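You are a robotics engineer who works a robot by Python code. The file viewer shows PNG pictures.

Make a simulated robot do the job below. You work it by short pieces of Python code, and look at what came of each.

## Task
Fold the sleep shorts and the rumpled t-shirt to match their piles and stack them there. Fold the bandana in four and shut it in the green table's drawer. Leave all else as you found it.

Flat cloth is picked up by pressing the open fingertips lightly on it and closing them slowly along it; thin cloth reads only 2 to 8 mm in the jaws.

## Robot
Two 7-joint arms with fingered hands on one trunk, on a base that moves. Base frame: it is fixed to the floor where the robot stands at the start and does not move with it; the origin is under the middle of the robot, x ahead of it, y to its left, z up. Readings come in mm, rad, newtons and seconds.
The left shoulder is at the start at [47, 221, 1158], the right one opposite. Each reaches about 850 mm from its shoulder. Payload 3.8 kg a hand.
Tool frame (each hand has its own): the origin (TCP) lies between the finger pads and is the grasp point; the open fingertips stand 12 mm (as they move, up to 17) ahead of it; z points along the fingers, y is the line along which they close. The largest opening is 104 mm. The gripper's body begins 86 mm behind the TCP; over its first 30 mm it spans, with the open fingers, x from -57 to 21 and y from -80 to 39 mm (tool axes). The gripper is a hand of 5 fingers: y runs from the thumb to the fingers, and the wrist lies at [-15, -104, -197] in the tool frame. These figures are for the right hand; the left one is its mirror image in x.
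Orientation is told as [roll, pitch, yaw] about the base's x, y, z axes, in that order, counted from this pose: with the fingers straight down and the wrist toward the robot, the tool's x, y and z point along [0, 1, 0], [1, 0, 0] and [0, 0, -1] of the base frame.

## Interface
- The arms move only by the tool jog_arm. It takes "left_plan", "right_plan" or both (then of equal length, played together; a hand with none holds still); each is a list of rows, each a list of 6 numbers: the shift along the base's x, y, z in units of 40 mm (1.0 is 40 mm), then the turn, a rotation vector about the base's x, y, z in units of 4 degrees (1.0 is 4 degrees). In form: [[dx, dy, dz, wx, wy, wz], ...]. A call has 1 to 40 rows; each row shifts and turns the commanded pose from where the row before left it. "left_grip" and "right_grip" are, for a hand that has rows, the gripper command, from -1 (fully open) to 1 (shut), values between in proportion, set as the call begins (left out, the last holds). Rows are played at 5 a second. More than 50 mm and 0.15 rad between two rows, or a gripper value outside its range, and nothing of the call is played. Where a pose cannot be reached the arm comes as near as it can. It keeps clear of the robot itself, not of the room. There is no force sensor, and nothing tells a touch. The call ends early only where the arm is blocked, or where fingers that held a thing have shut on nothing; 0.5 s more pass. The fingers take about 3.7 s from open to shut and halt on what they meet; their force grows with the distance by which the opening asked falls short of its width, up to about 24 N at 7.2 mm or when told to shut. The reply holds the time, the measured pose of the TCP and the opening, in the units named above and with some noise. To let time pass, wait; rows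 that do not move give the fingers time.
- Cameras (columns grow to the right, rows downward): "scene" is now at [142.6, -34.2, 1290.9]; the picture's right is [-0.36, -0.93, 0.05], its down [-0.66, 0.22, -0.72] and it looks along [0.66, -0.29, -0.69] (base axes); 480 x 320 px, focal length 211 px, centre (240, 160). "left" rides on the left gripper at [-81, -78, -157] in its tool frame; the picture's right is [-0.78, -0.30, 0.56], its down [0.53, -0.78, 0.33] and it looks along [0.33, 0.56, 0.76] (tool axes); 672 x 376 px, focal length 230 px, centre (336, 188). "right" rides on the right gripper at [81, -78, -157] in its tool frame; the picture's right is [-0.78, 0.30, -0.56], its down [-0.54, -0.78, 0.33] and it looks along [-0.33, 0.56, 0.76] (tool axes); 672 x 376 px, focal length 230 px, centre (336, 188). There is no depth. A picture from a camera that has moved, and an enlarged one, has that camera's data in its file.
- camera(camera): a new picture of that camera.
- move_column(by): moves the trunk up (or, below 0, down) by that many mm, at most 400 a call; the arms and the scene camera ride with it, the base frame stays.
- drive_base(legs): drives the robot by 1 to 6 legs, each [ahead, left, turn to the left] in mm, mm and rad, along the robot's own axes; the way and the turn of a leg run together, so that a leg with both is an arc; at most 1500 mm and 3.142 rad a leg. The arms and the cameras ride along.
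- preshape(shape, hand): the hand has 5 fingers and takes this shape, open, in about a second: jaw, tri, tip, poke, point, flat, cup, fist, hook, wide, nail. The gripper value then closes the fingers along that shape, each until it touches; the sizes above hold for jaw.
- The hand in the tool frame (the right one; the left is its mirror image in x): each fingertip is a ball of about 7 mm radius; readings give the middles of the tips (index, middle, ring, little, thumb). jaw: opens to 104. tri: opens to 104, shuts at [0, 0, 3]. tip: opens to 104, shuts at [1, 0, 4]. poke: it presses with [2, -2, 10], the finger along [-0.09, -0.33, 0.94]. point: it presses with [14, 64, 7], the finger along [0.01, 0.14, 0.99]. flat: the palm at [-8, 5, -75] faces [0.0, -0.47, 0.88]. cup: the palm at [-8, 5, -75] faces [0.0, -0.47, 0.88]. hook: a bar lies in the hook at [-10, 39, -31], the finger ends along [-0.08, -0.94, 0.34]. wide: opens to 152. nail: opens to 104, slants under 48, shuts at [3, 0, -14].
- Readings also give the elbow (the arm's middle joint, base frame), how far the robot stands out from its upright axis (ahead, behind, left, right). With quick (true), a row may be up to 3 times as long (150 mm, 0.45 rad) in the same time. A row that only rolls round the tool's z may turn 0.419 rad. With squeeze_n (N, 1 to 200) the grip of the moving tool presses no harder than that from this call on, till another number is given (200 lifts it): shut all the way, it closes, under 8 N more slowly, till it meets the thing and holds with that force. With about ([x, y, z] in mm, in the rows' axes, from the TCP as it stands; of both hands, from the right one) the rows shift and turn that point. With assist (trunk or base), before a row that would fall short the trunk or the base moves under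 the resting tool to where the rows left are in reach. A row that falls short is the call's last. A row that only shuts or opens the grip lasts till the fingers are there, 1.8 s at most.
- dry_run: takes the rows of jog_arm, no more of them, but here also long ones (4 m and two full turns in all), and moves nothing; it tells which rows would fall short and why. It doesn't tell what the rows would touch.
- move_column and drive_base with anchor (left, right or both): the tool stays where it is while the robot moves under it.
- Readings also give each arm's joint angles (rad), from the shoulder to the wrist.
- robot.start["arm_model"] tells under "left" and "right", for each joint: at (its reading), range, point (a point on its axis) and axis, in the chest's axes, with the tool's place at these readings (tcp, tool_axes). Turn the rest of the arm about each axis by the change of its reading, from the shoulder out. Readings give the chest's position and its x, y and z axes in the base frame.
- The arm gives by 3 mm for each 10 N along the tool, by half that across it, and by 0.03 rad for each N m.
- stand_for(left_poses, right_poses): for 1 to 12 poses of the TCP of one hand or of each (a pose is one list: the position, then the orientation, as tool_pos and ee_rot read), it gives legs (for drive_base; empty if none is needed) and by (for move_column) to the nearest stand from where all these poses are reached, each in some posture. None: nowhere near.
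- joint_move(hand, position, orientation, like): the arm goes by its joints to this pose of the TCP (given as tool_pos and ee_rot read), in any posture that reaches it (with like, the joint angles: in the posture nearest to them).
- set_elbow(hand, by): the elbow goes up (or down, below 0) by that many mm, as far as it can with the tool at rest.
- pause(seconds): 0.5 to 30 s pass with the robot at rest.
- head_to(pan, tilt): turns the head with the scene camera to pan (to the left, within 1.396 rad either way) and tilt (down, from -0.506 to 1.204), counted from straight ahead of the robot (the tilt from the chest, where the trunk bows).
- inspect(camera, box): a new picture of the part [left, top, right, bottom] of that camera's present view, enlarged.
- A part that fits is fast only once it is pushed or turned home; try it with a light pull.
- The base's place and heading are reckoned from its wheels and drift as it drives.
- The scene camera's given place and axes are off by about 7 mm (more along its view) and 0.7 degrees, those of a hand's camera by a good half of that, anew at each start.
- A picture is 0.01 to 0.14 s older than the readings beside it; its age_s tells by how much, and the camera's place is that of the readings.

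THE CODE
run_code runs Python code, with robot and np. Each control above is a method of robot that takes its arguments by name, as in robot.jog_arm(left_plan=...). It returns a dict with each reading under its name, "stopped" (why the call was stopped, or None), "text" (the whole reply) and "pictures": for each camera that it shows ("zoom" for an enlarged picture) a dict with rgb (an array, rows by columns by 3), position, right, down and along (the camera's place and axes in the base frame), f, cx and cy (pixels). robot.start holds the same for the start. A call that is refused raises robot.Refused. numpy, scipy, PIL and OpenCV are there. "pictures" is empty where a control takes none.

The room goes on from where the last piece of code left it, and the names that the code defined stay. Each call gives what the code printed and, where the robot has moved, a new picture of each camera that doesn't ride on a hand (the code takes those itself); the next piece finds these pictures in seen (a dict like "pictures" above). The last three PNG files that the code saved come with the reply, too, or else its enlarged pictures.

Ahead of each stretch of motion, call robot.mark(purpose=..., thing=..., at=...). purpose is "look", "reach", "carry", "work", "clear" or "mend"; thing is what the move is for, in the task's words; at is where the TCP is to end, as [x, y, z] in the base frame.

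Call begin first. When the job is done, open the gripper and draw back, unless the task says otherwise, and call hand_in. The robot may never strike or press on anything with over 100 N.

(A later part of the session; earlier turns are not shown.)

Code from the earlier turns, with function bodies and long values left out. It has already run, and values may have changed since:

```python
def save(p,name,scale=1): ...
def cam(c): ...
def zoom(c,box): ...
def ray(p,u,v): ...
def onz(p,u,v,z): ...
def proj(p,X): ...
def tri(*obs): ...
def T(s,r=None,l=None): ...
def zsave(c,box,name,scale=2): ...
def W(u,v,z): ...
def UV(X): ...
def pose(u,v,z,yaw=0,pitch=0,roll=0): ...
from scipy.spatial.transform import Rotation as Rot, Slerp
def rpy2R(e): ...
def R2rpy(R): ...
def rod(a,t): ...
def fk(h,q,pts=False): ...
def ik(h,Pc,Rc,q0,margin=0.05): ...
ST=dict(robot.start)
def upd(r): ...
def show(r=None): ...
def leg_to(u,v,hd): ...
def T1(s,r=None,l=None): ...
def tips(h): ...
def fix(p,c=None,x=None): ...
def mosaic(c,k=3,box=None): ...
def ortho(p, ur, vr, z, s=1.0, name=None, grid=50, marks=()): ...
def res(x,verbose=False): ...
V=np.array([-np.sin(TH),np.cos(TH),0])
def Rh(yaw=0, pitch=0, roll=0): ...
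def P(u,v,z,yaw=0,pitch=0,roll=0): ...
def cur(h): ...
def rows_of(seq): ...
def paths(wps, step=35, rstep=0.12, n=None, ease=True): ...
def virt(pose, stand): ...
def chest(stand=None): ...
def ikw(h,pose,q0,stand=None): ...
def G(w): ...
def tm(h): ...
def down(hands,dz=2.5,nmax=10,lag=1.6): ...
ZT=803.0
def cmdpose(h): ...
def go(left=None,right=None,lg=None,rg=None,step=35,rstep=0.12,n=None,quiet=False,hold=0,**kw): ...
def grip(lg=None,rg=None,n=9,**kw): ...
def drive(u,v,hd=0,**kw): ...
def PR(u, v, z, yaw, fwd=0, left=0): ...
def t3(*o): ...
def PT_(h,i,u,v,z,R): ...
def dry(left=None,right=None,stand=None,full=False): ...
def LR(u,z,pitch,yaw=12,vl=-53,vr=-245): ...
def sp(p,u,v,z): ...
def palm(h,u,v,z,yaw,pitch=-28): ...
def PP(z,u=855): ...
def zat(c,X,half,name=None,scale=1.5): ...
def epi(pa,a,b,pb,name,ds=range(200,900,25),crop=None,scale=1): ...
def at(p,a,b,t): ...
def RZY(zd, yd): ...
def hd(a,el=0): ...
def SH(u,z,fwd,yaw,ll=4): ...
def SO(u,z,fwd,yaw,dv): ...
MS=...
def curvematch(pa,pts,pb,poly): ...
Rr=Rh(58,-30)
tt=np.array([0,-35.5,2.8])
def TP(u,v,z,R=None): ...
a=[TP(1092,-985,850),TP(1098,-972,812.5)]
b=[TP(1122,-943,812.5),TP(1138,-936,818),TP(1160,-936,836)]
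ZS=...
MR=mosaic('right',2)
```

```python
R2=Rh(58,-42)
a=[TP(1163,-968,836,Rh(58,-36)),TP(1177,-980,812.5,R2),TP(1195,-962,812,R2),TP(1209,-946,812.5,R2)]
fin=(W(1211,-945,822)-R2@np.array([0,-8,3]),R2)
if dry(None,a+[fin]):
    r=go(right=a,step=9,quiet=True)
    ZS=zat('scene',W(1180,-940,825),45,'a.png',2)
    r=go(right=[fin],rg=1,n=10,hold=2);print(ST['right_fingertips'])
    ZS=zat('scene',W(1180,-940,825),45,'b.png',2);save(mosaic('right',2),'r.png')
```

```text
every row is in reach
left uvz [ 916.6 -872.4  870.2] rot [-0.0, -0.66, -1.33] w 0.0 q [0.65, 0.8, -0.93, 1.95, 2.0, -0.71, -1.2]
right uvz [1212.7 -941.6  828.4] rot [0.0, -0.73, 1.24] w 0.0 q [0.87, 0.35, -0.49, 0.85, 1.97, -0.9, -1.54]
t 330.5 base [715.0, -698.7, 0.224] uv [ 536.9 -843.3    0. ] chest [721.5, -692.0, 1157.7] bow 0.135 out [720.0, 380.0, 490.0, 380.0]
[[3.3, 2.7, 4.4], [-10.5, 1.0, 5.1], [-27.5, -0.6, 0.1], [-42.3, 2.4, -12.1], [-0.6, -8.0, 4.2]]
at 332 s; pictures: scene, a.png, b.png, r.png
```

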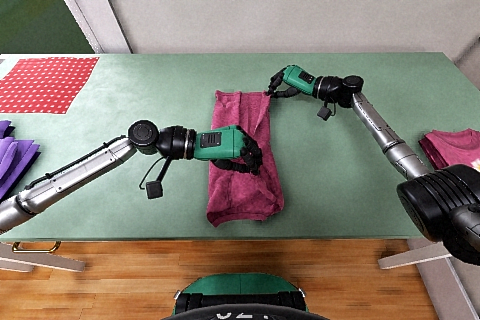

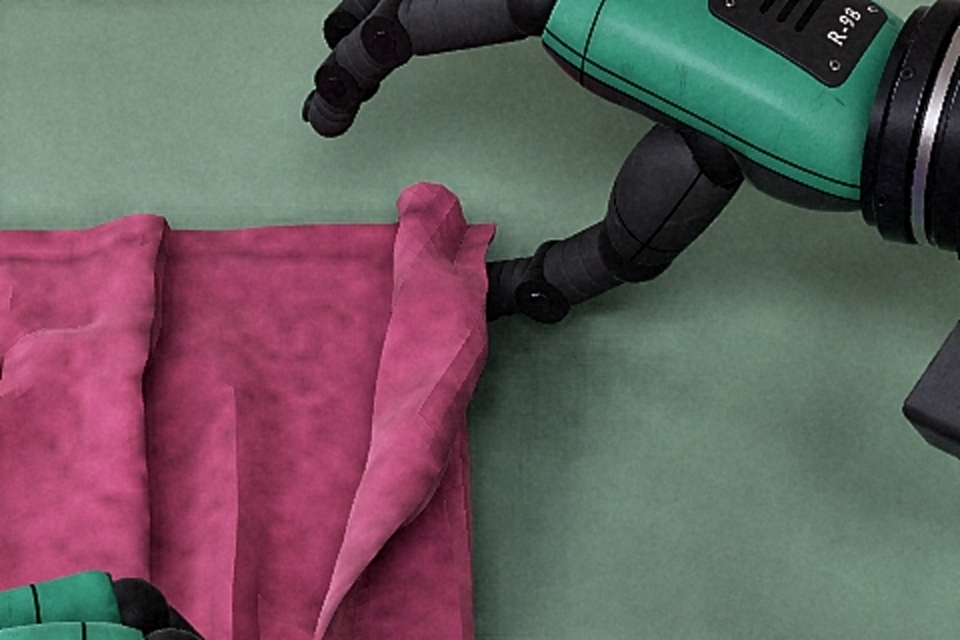

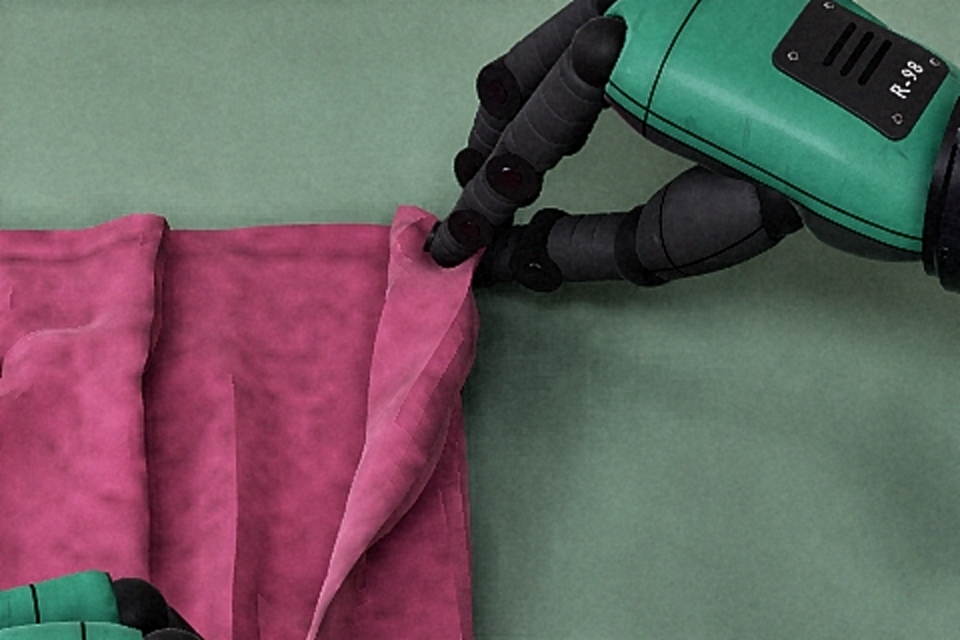

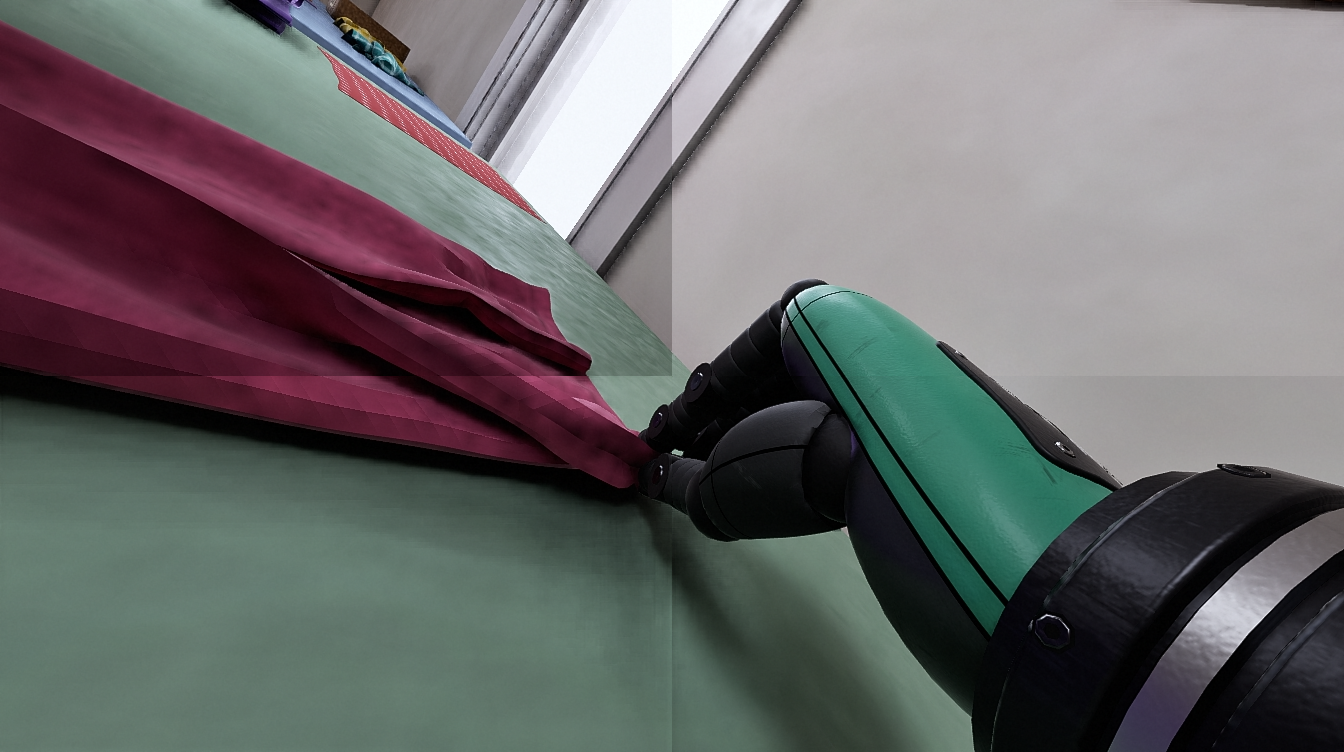

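```python
robot.mark(purpose='work',thing='t-shirt',at=W(1212,-880,830).tolist())
a=[(W(1212,-940,858),Rot.from_rotvec(np.radians(-10)*V).as_matrix()@Rh(62,-22))]
if dry(None,a):
    r=go(right=a,step=8,rstep=.06);print(ST['right_fingertips'])
    ZS=zat('scene',W(1180,-930,825),45,'b.png',2);save(mosaic('right',2),'r.png')
```

```text
every row is in reach
left uvz [ 916.7 -872.4  870.1] rot [-0.0, -0.66, -1.33] w 0.0 q [0.65, 0.8, -0.93, 1.95, 2.0, -0.71, -1.2]
right uvz [1211.7 -940.   856.8] rot [-0.17, -0.45, 1.38] w 0.0 q [1.0, 0.48, -0.74, 1.07, 1.71, -0.83, -1.21]
t 333.8 base [715.0, -698.7, 0.224] uv [ 536.9 -843.3    0. ] chest [721.4, -691.9, 1158.1] bow 0.135 out [720.0, 380.0, 490.0, 410.0]
[[6.7, 2.5, 4.1], [-13.5, -1.0, 3.8], [-27.5, -0.6, 0.1], [-42.3, 2.4, -12.1], [-0.9, -6.7, 3.1]]
at 334 s; pictures: scene, b.png, r.png
```

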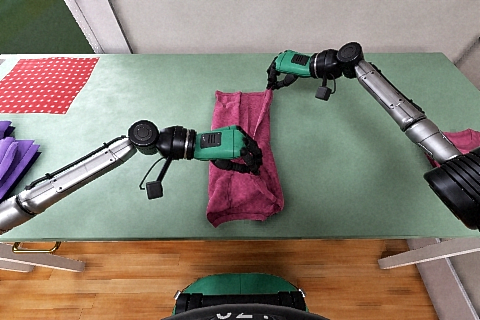

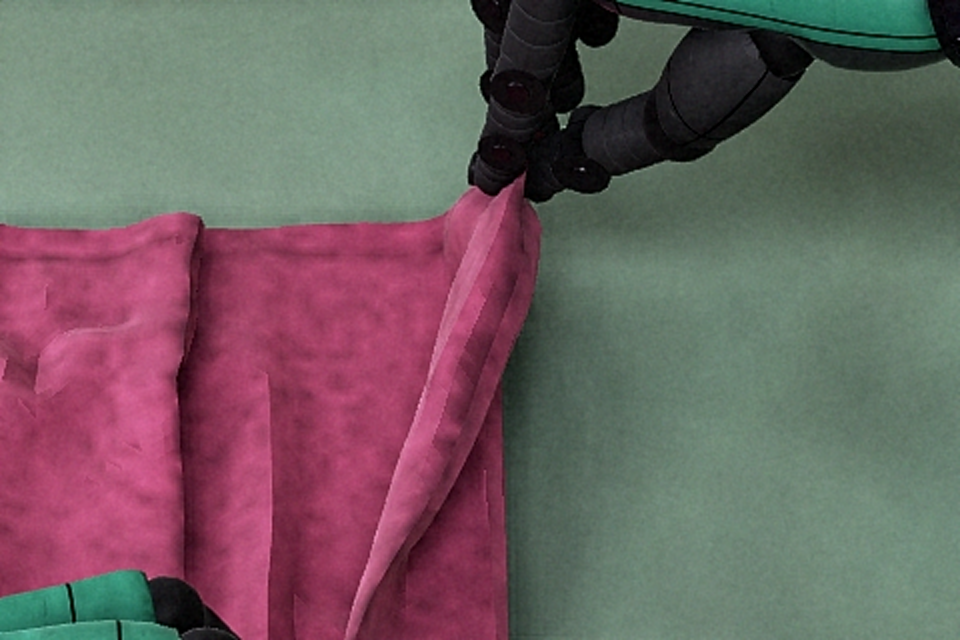

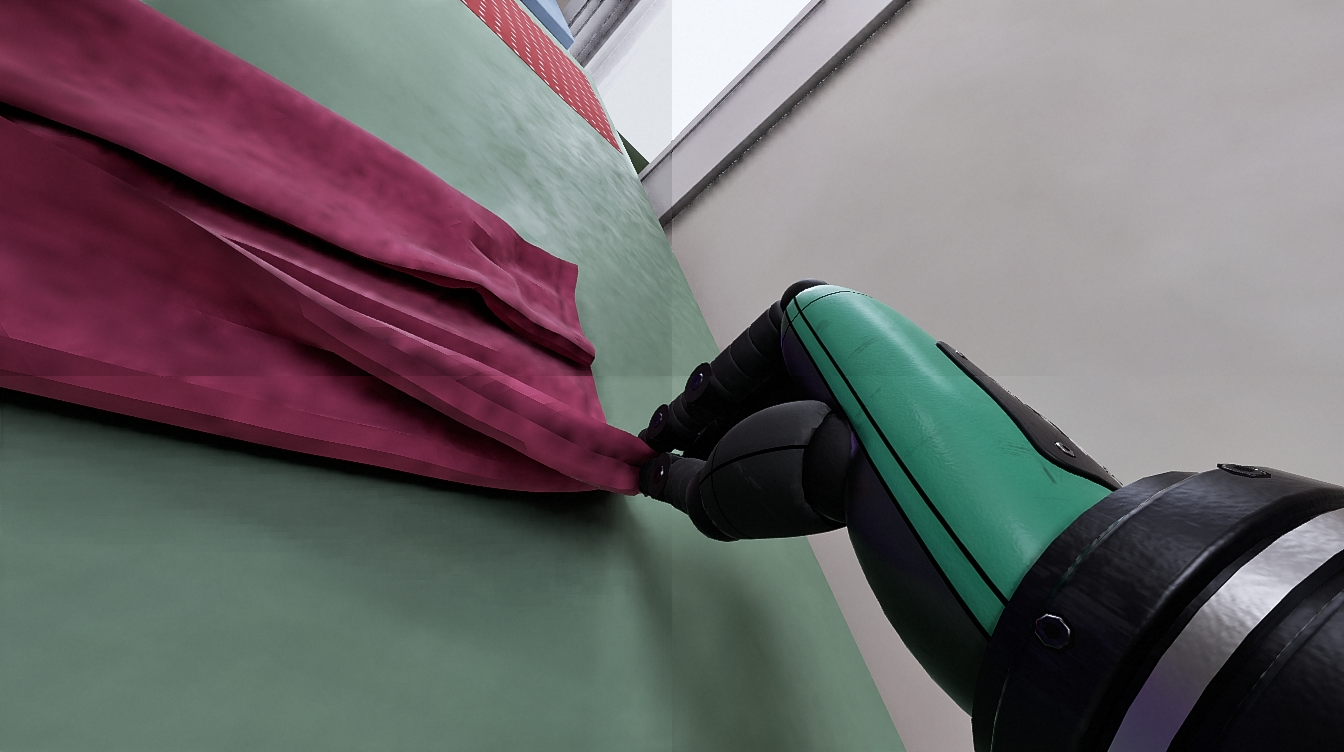

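```python
ra=[PR(1214,-918,866,70,18,0),PR(1217,-893,850,76,24,-12),PR(1217,-882,832,78,26,-18)]
la=[PR(915,-868,866,-90,0,-40),PR(914,-858,853,-90,0,-43),PR(913,-851,841,-88,0,-45)]
if dry(la,ra):
    r=go(la,ra,step=10,rstep=.07);print(ST['right_fingertips'])
    MS=mosaic('scene',4,[190,70,310,230]);_=ortho(MS,(760,1300),(-1130,-650),ZT+10,.55,'o.png',50);save(mosaic('right',2),'r.png')
```

```text
every row is in reach
left uvz [ 913.6 -851.4  839.2] rot [-0.04, -0.79, -1.29] w 0.0 q [0.46, 0.78, -0.82, 1.85, 2.22, -0.78, -1.51]
right uvz [1216.6 -882.2  830.9] rot [-0.52, 0.21, 1.54] w 0.0 q [1.27, 0.28, -1.19, 1.06, 1.0, -0.93, -0.8]
t 337.0 base [715.0, -698.7, 0.224] uv [ 536.9 -843.3    0. ] chest [721.3, -691.9, 1158.4] bow 0.135 out [720.0, 380.0, 490.0, 350.0]
[[6.6, 3.9, 5.3], [-12.8, 0.7, 3.9], [-27.5, -0.6, 0.1], [-42.3, 2.4, -12.1], [-0.8, -5.5, 3.1]]
at 337 s; pictures: scene, o.png, r.png
```

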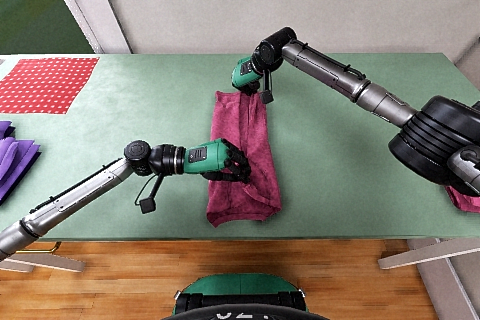

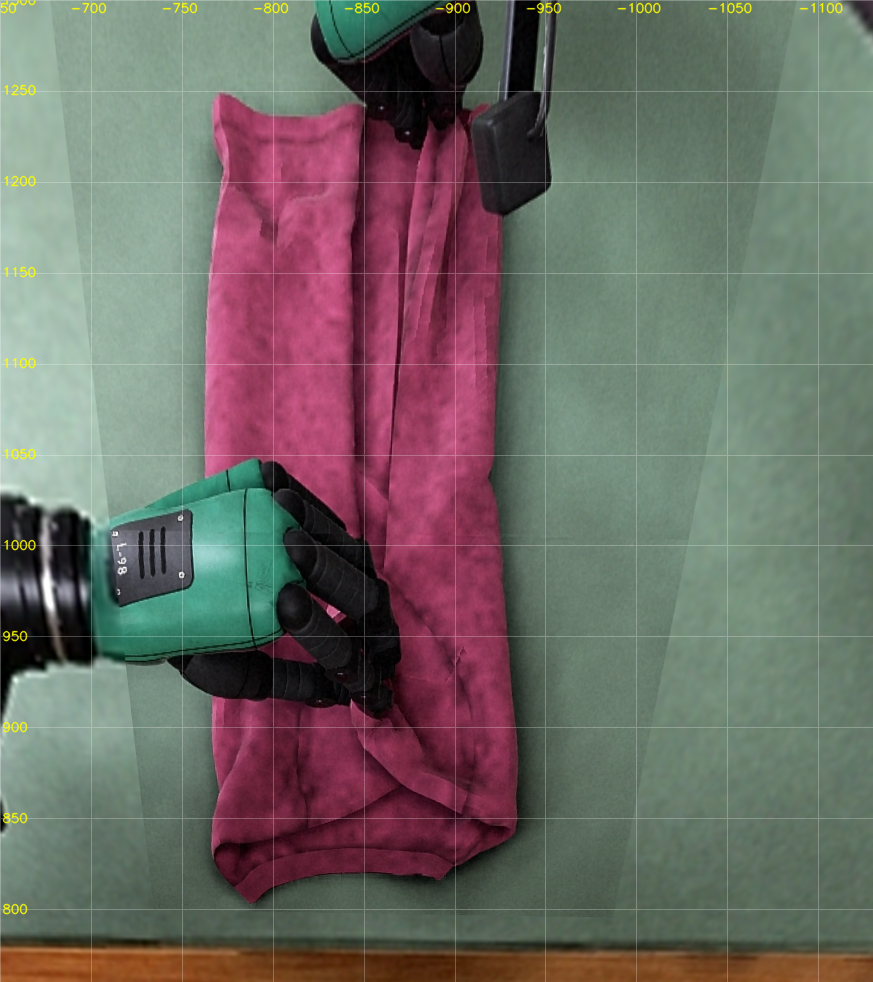

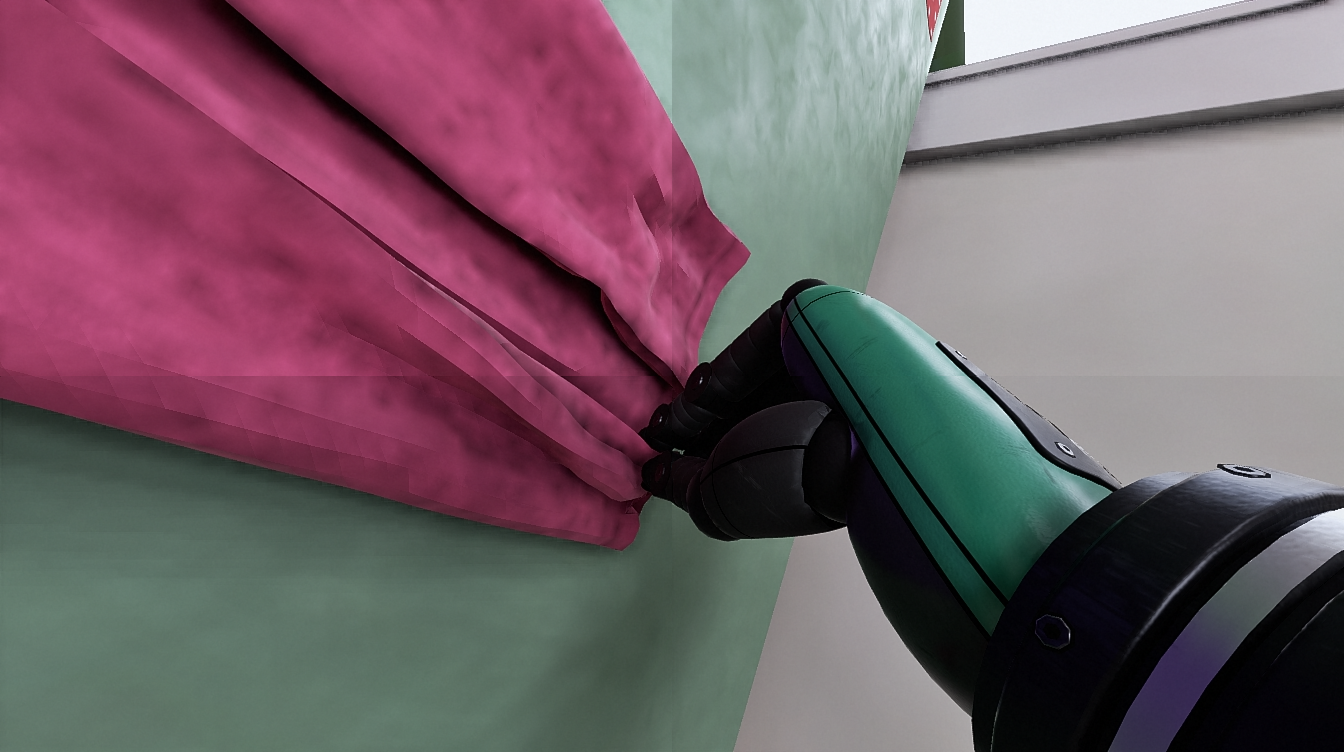

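```python
def HP(u,vl,vr,z,yaw=25,fwd=0,inw=12): return PR(u,vl,z,-yaw,fwd,-inw),PR(u,vr,z,yaw,fwd,inw)
la=[PR(913,-835,846,-88,0,-38),PR(913,-800,846,-88,0,-15),PR(915,-765,850,-86,0,-5),PR(960,-735,910,-60,0,-8),HP(1150,-745,-950,925)[0]]
ra=[PR(1217,-880,838,78,26,-16),PR(1215,-880,865,76,24,-10),PR(1205,-895,890,66,18,-2),PR(1185,-925,915,48,8,6),HP(1150,-745,-950,925)[1]]
if dry(la,ra):
    robot.mark(purpose='clear',thing='t-shirt',at=ra[-1][0].tolist())
    r=grip(G(30),G(22),n=5)
    r=go(la[:3],ra[:3],step=14,rstep=.09,quiet=True)
    robot.mark(purpose='reach',thing='t-shirt',at=W(1208,-900,816).tolist())
    r=go(la[3:],ra[3:],step=32,lg=G(42),rg=G(42))
    MS=mosaic('scene',4,[190,70,310,230]);_=ortho(MS,(760,1300),(-1050,-650),ZT+10,.55,'o.png',50)
    ML=mosaic('left',2);MR=mosaic('right',2);save(ML,'l.png');save(MR,'r.png')
```

```text
every row is in reach
widths 31.3 24.2
left off by [ 1.  -0.2 -1.8]
left off by [ 0.4 -0.6 -2.2]
left uvz [1150.4 -745.6  922.8] rot [-0.19, -0.08, -0.2] w 41.4 q [1.2, 0.69, -1.02, 1.57, 1.11, -1.02, 0.38]
right uvz [1150.2 -950.2  923.3] rot [0.19, -0.08, 0.66] w 42.1 q [1.13, 0.69, -0.91, 1.57, 1.11, -1.06, 0.3]
t 345.1 base [715.0, -698.7, 0.224] uv [ 536.9 -843.3    0. ] chest [721.4, -692.1, 1158.4] bow 0.135 out [680.0, 380.0, 470.0, 470.0]
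at 345 s; pictures: scene, o.png, l.png, r.png
```

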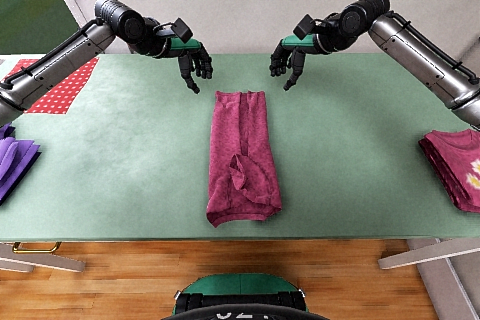

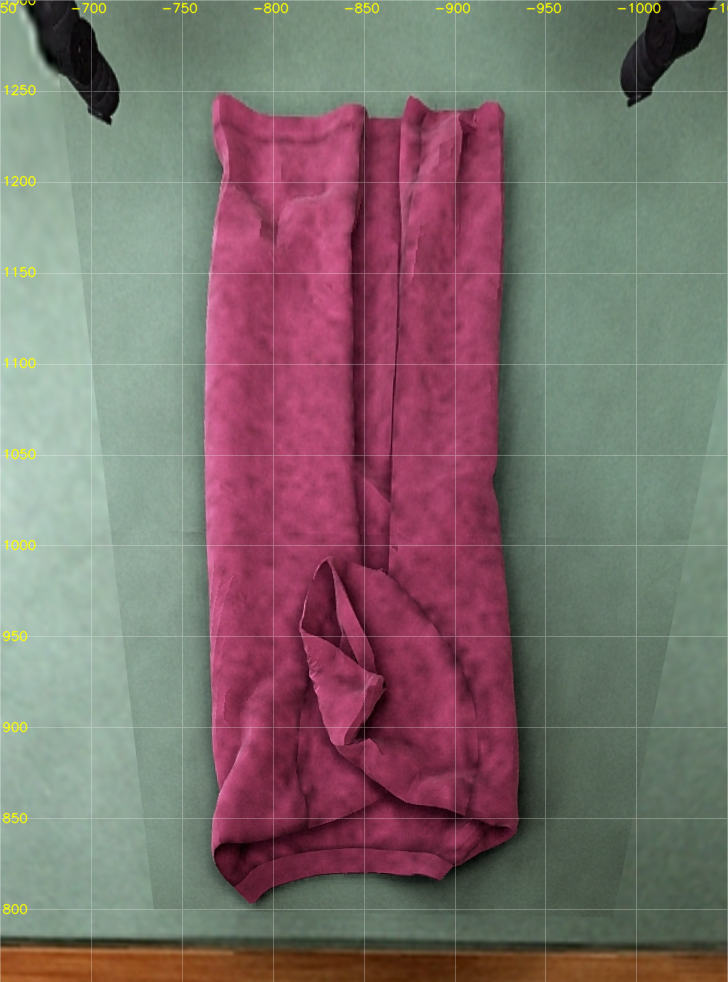

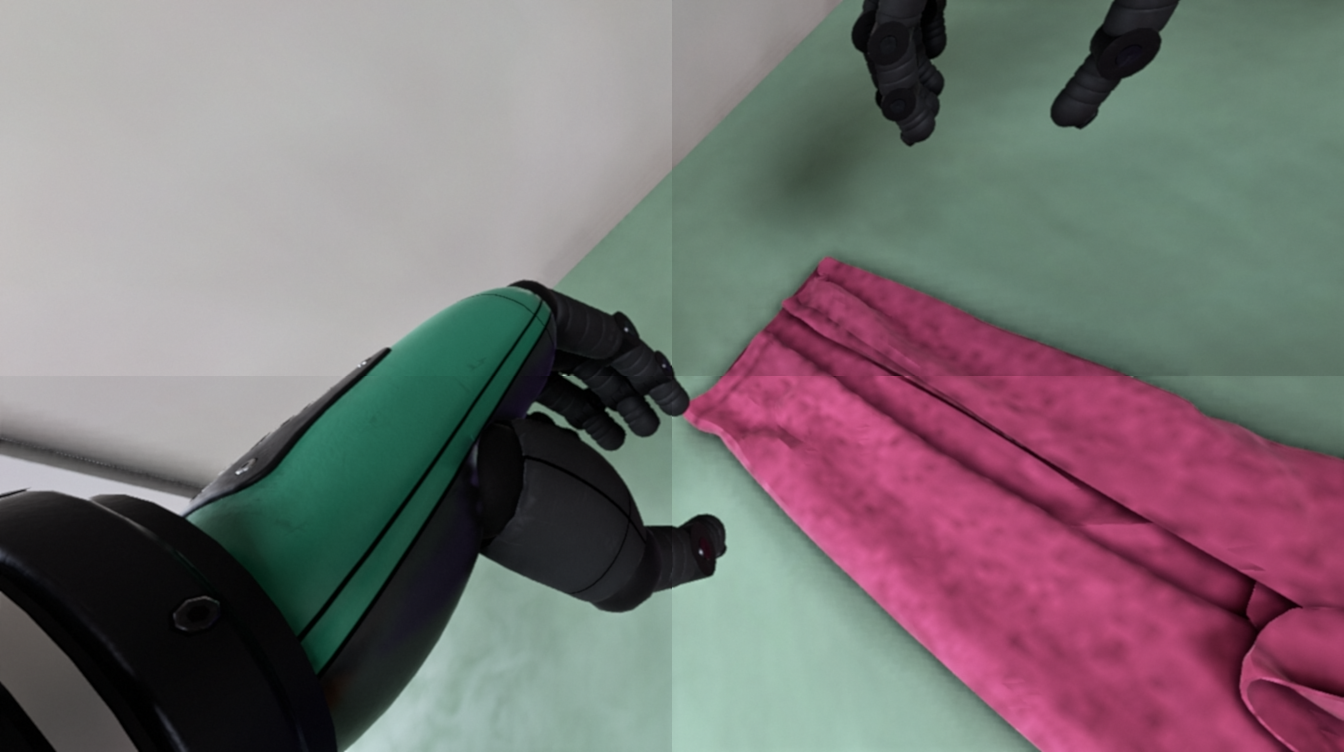

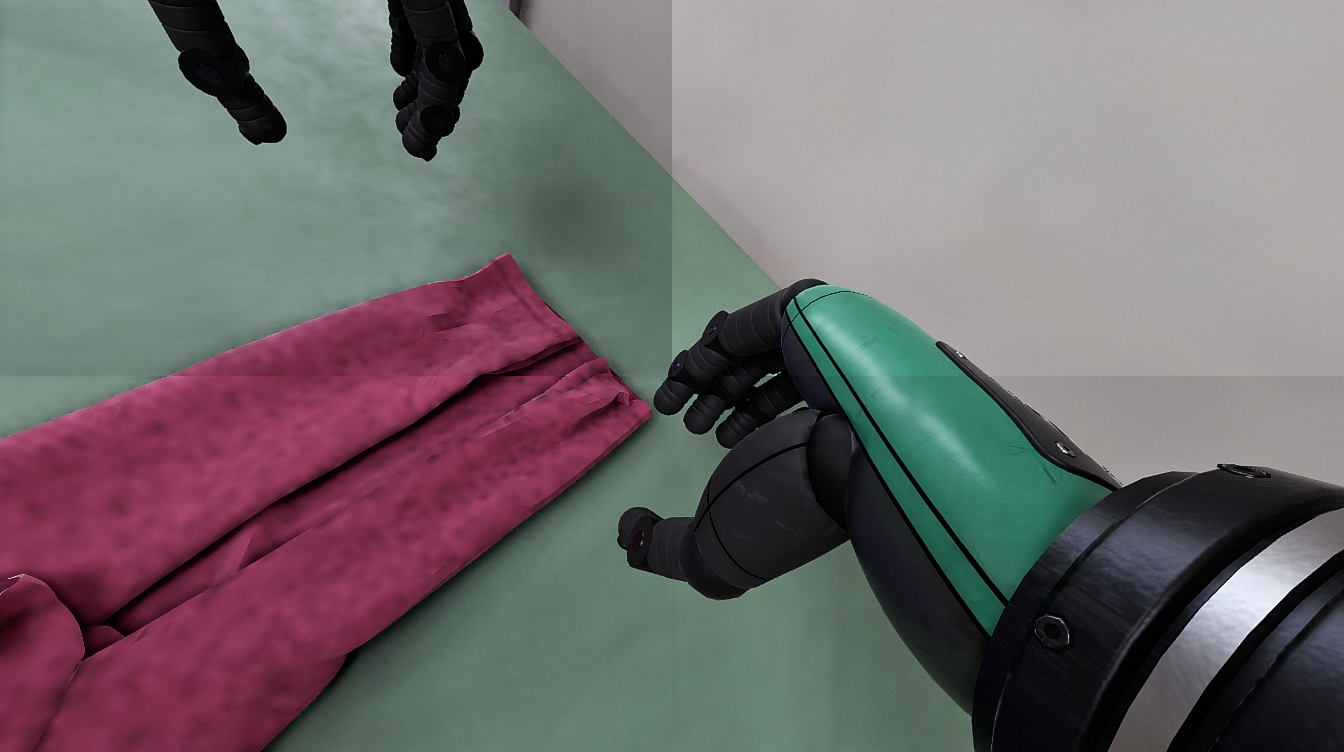

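```python
print(t3(sp(MS,992,-831,ZT+10),(MR,22,576)))
Rl=Rh(-85,18)
la=[PT_('left',1,945,-870,900,Rl),PT_('left',1,922,-884,862,Rl),PT_('left',1,921,-882,830,Rl),PT_('left',1,918,-830,831,Rl),PT_('left',1,914,-790,833,Rl),PT_('left',1,925,-770,890,Rl)]
g=HP(1206,-797,-899,862)
if dry(la+[g[0]],[cur('right')]*6+[g[1]]):
    robot.mark(purpose='work',thing='t-shirt',at=la[4][0].tolist())
    r=go(la[:3],step=28,quiet=True)
    r=go(la[3:],step=14,quiet=True)
    robot.mark(purpose='reach',thing='t-shirt',at=W(1206,-899,816).tolist())
    r=go([g[0]],[g[1]])
    MS=mosaic('scene',4,[190,70,310,230]);_=ortho(MS,(760,1300),(-1050,-650),ZT+10,.55,'o.png',50)
    ML=mosaic('left',2);MR=mosaic('right',2);b=ortho(ML,(1080,1280),(-960,-720),ZT+8,.4,'l.png',marks=tm('left')+tm('right'));b=ortho(MR,(1080,1280),(-960,-720),ZT+8,.4,'r.png',marks=tm('left')+tm('right'))
```

```text
(array([ 977.8, -829.2,  835.5]), array([4. , 7.2]))
every row is in reach
left off by [ 0.7 -0.3 -2.4]
left uvz [1206.6 -796.6  860.8] rot [-0.19, -0.08, -0.2] w 41.4 q [1.25, 0.42, -1.12, 1.16, 1.09, -0.87, 0.27]
right uvz [1205.3 -898.5  860.7] rot [0.19, -0.08, 0.66] w 42.1 q [1.17, 0.41, -0.97, 1.17, 1.05, -0.93, 0.18]
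t 354.1 base [715.0, -698.7, 0.224] uv [ 536.9 -843.3    0. ] chest [721.6, -691.9, 1157.8] bow 0.135 out [740.0, 380.0, 390.0, 400.0]
at 354 s; pictures: scene, o.png, l.png, r.png
```

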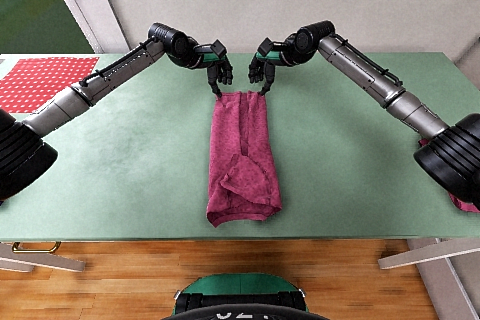

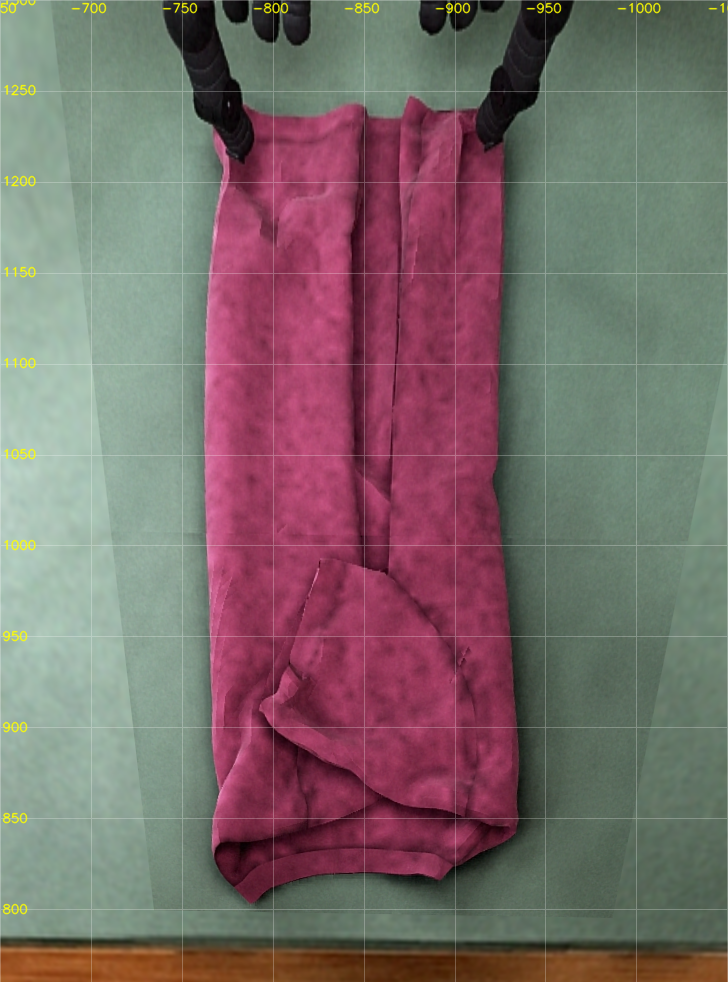

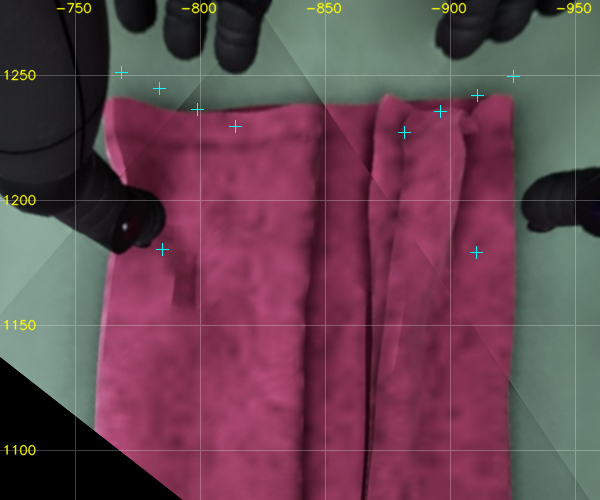

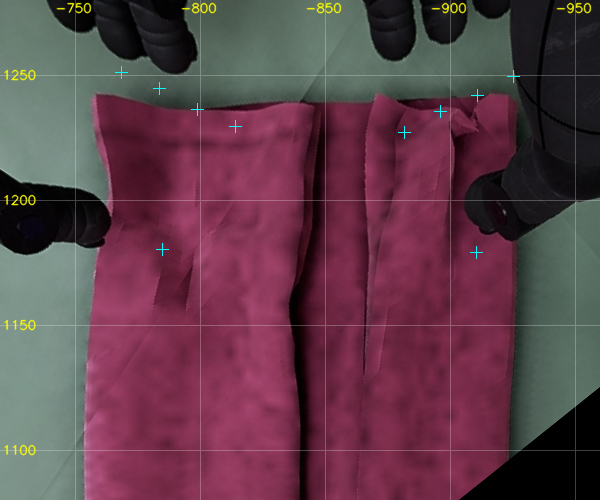

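```python
a=HP(1213,-797,-898,835,fwd=4);b=HP(1213,-797,-898,815,fwd=4);c=HP(1202,-795,-900,815,fwd=4);d=HP(1188,-795,-900,868,fwd=6)
r=go([a[0],b[0]],[a[1],b[1]],step=13)
r=go([c[0]],[c[1]],lg=1,rg=1,n=8,hold=3);print(ST['left_fingertips'],ST['right_fingertips'])
robot.mark(purpose='work',thing='t-shirt',at=W(873,-900,845).tolist())
r=go([d[0]],[d[1]],step=14)
ZS=zat('scene',W(1150,-848,830),60,'a.png',2);save(cam('left'),'l.png',1.5);save(cam('right'),'r.png',1.5)
```

```text
left off by [-1.4  0.1  7.3]
right off by [-2.7  0.4  5.5]
left uvz [1211.6 -796.9  822.3] rot [-0.16, -0.15, -0.2] w 42.1 q [1.18, 0.4, -1.14, 1.12, 1.02, -0.73, 0.25]
right uvz [1210.3 -897.6  820.5] rot [0.16, -0.15, 0.66] w 42.1 q [1.1, 0.39, -0.99, 1.12, 0.99, -0.78, 0.15]
t 355.7 base [715.0, -698.8, 0.224] uv [ 536.9 -843.4    0. ] chest [718.4, -692.6, 1158.1] bow 0.132 out [740.0, 380.0, 390.0, 390.0]
left off by [ 1.8 -1.3  5.5]
right off by [-0.4  1.3  3.7]
left uvz [1203.8 -796.3  820.5] rot [-0.16, -0.16, -0.19] w 0.0 q [1.15, 0.44, -1.13, 1.19, 0.98, -0.72, 0.3]
right uvz [1201.6 -898.7  818.7] rot [0.16, -0.16, 0.66] w 0.0 q [1.08, 0.44, -1.01, 1.2, 0.98, -0.77, 0.2]
t 360.4 base [715.0, -698.7, 0.224] uv [ 536.9 -843.3    0. ] chest [719.7, -692.3, 1157.9] bow 0.133 out [710.0, 380.0, 400.0, 400.0]
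[[-5.7, 2.8, 4.4], [12.9, 1.9, 3.6], [27.6, 0.2, 0.1], [42.0, 1.9, -13.5], [0.1, -9.0, 2.5]] [[6.2, 1.8, 4.1], [-9.8, 4.1, 3.5], [-27.9, 0.2, 1.2], [-42.2, 1.7, -12.3], [1.3, -11.1, 3.4]]
left uvz [1188.  -795.4  866.6] rot [-0.15, -0.18, -0.19] w 0.0 q [1.18, 0.52, -1.13, 1.39, 0.93, -0.81, 0.43]
right uvz [1186.8 -900.   866.7] rot [0.15, -0.18, 0.65] w 0.0 q [1.09, 0.52, -0.98, 1.4, 0.91, -0.86, 0.33]
t 362.2 base [715.0, -698.7, 0.224] uv [ 536.9 -843.3    0. ] chest [721.5, -692.1, 1158.2] bow 0.135 out [700.0, 380.0, 420.0, 420.0]
at 362 s; pictures: scene, a.png, l.png, r.png
```

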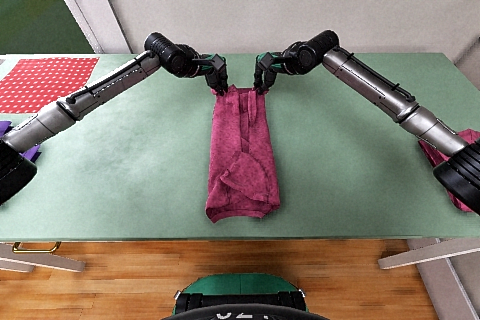

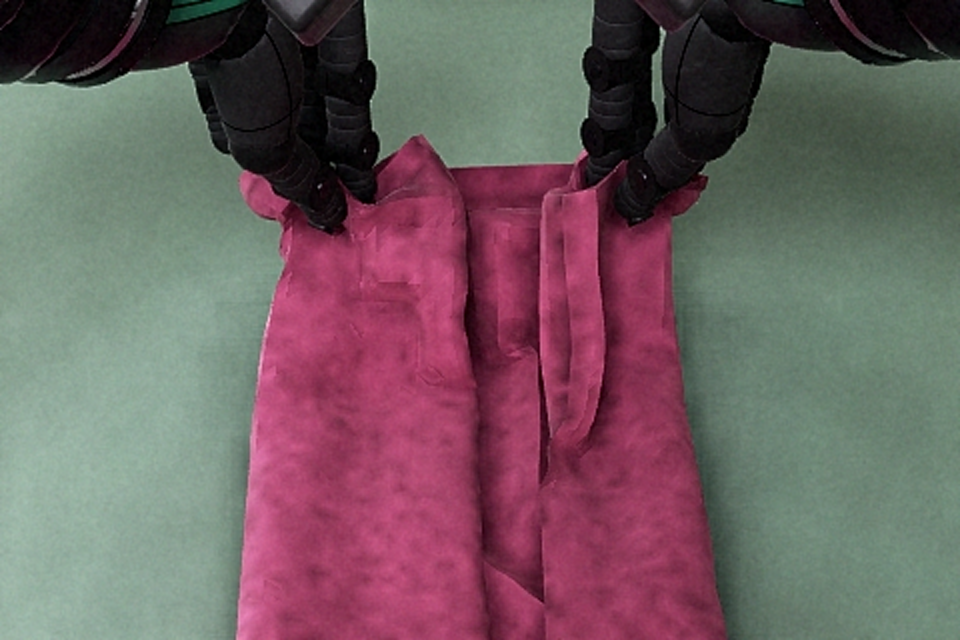

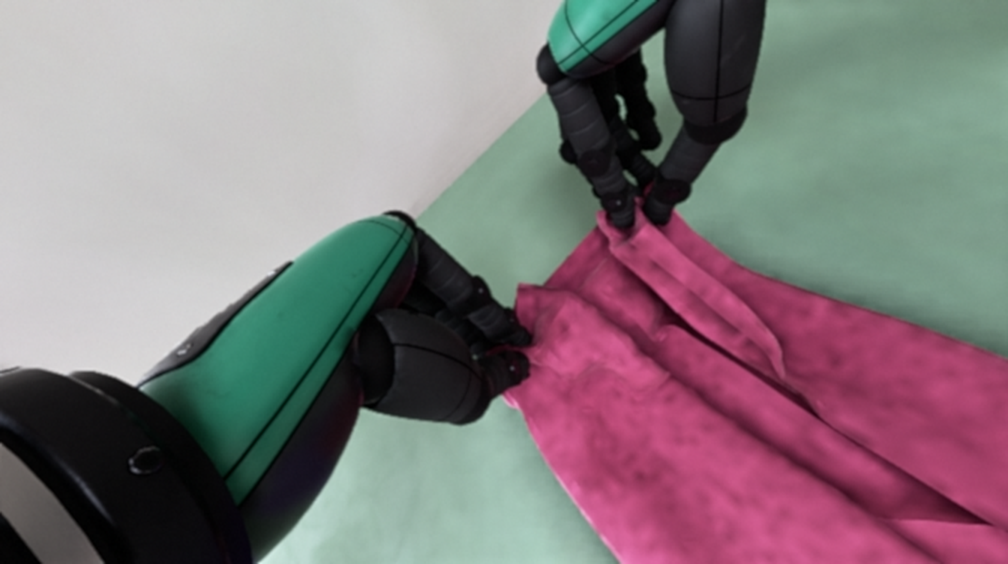

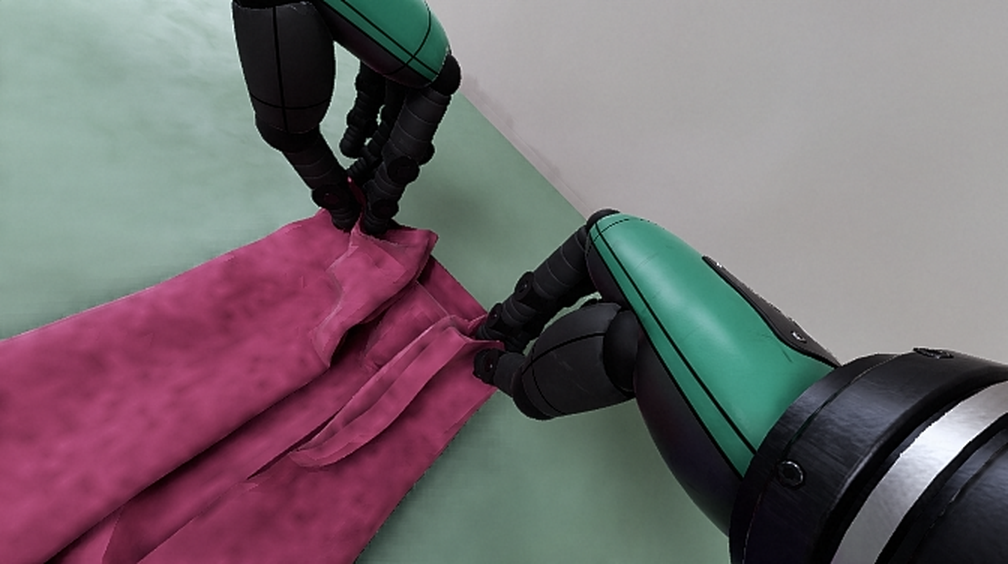

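```python
sq=[HP(1135,-795,-901,930,22,14),HP(1065,-795,-901,958,20,24)]
sq2=[HP(935,-797,-903,922,16,36),HP(890,-798,-904,878,14,42)]
if dry([a[0] for a in sq],[a[1] for a in sq]):
    r=go([a[0] for a in sq],[a[1] for a in sq],step=22,quiet=True)
    r=drive(468,-843,-0.3)
    if dry([a[0] for a in sq2],[a[1] for a in sq2]):
        r=go([a[0] for a in sq2],[a[1] for a in sq2],step=20)
        MS=mosaic('scene',4,[190,70,310,230]);_=ortho(MS,(760,1150),(-1050,-650),ZT+15,.5,'o.png',50);save(mosaic('left',2),'l.png');save(mosaic('right',2),'r.png')
```

```text
every row is in reach
right off by [-1.6  0.3 -1.4]
left uvz [ 997.3 -793.9  956.1] rot [-0.06, -0.47, -0.1] w 0.0 q [1.0, 0.83, -1.05, 2.19, 0.31, -1.04, 1.02]
right uvz [ 996.3 -899.3  955.6] rot [0.06, -0.46, 0.57] w 0.0 q [0.85, 0.83, -0.89, 2.21, 0.35, -1.03, 0.89]
t 366.2 base [645.2, -710.2, 0.233] uv [ 466.3 -838.6    0. ] chest [655.7, -707.6, 1158.4] bow 0.136 out [560.0, 340.0, 490.0, 490.0]
every row is in reach
left uvz [ 889.  -798.2  879. ] rot [-0.03, -0.77, 0.0] w 0.0 q [0.5, 0.87, -1.25, 2.37, -0.78, -1.11, 1.47]
right uvz [ 888.6 -904.3  879.2] rot [0.03, -0.76, 0.46] w 0.0 q [0.26, 0.91, -1.0, 2.41, -0.78, -0.97, 1.41]
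t 368.6 base [645.3, -710.2, 0.233] uv [ 466.4 -838.6    0. ] chest [654.7, -707.7, 1157.9] bow 0.135 out [440.0, 340.0, 480.0, 500.0]
at 376 s; pictures: scene, o.png, l.png, r.png
```

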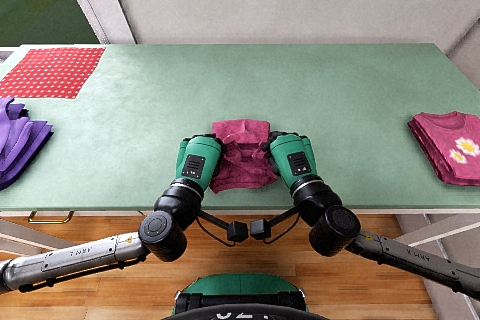

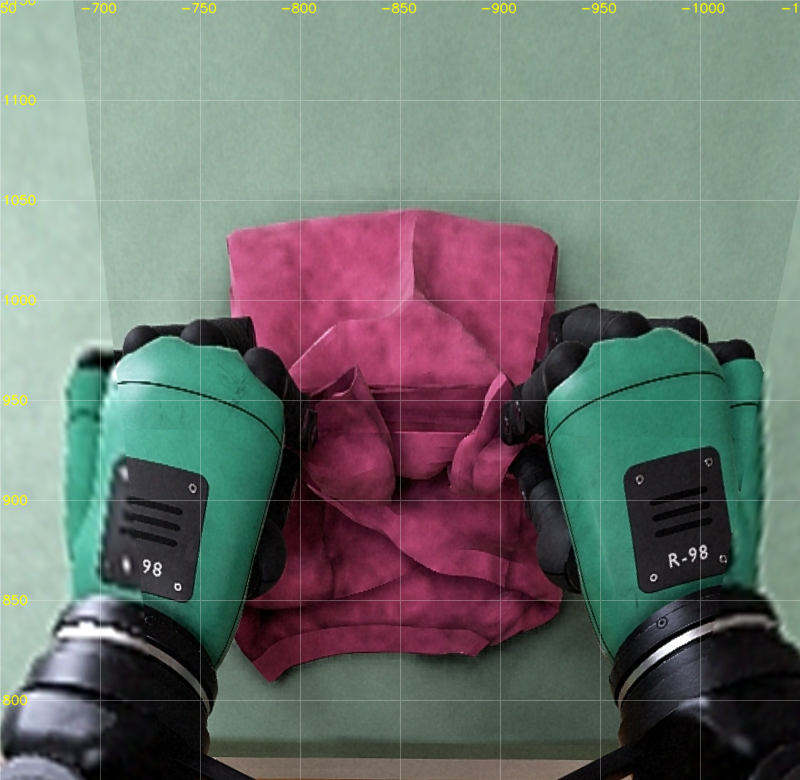

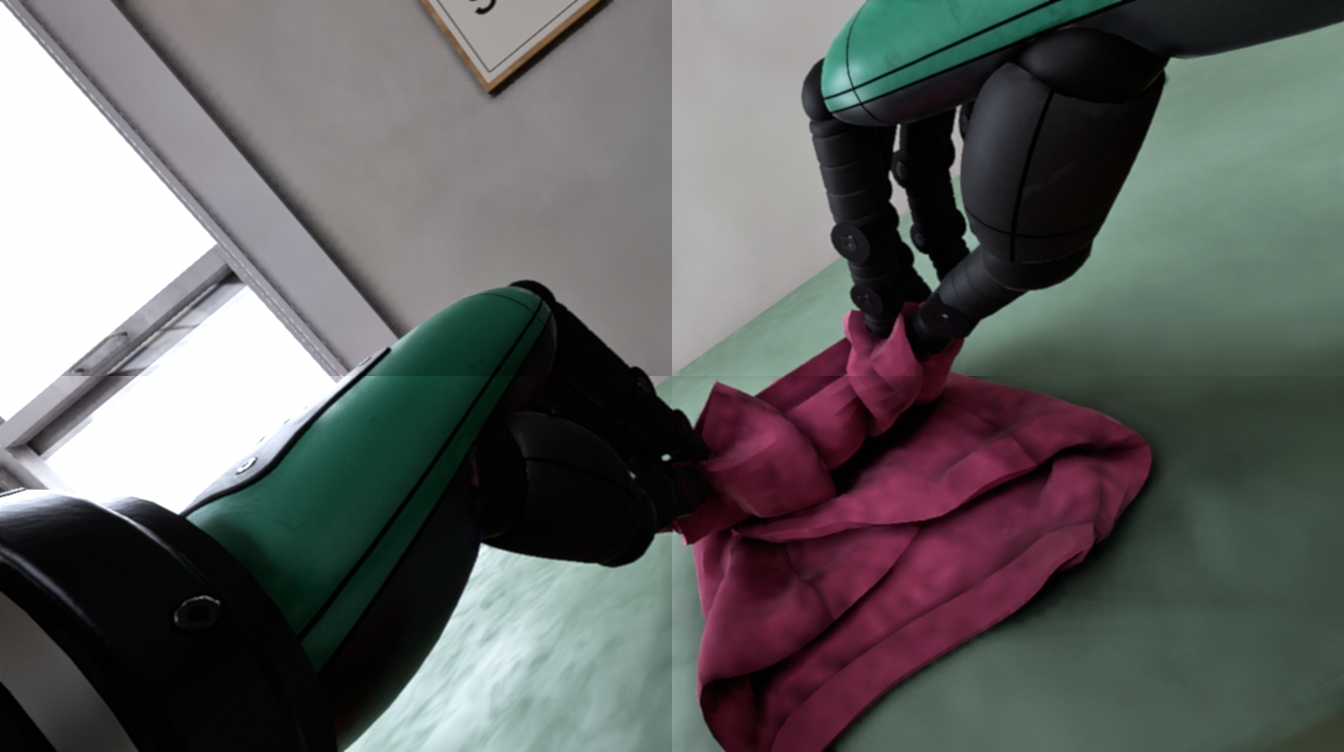

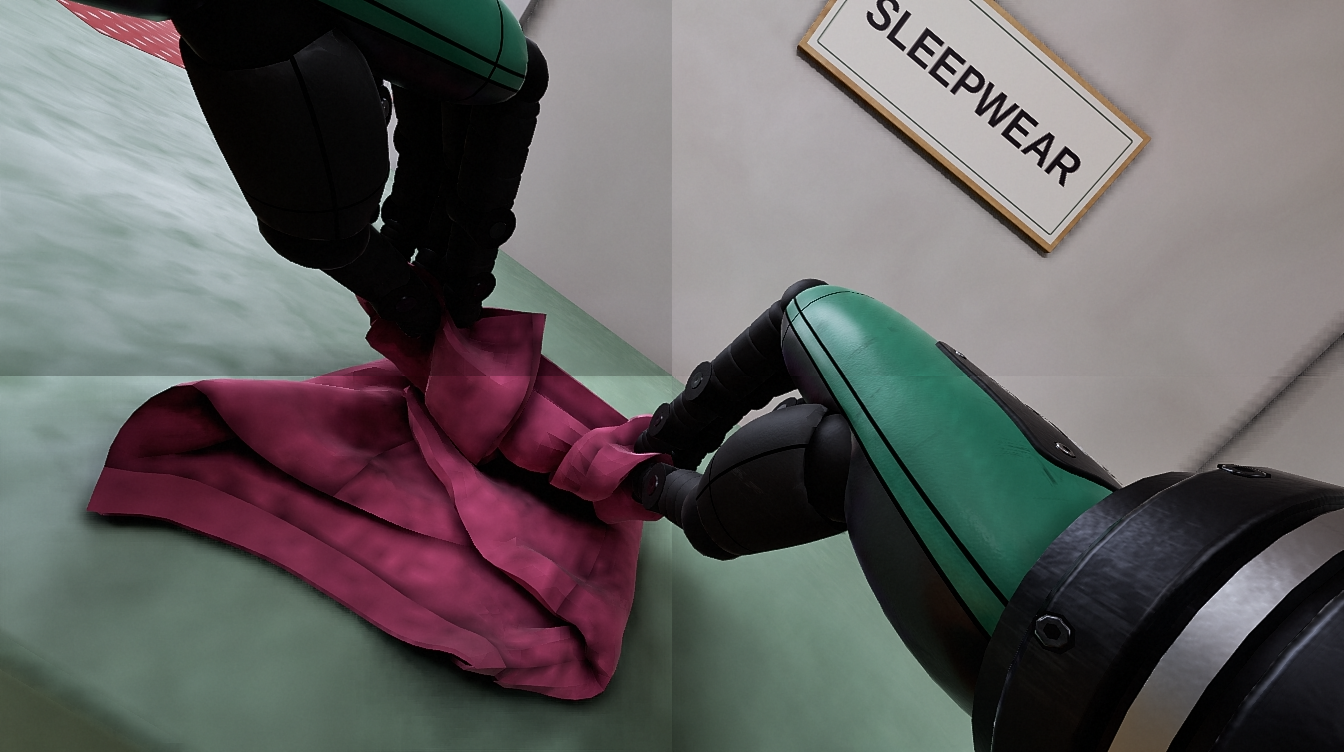

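```python
show()
p=mosaic('scene',3,[120,90,360,250]) if False else None
s=cam('scene'); save(s,'s.png',2)
l=cam('left'); save(l,'l.png',1.5)
r=cam('right'); save(r,'r.png',1.5)
```

```text
left uvz [ 889.  -798.2  879. ] rot [-0.03, -0.77, 0.0] w 0.0 q [0.5, 0.87, -1.25, 2.37, -0.78, -1.11, 1.47]
right uvz [ 888.6 -904.3  879.2] rot [0.03, -0.76, 0.46] w 0.0 q [0.26, 0.91, -1.0, 2.41, -0.78, -0.97, 1.41]
t 368.6 base [645.3, -710.2, 0.233] uv [ 466.4 -838.6    0. ] chest [654.7, -707.7, 1157.9] bow 0.135 out [440.0, 340.0, 480.0, 500.0]
at 382 s; pictures: s.png, l.png, r.png
```

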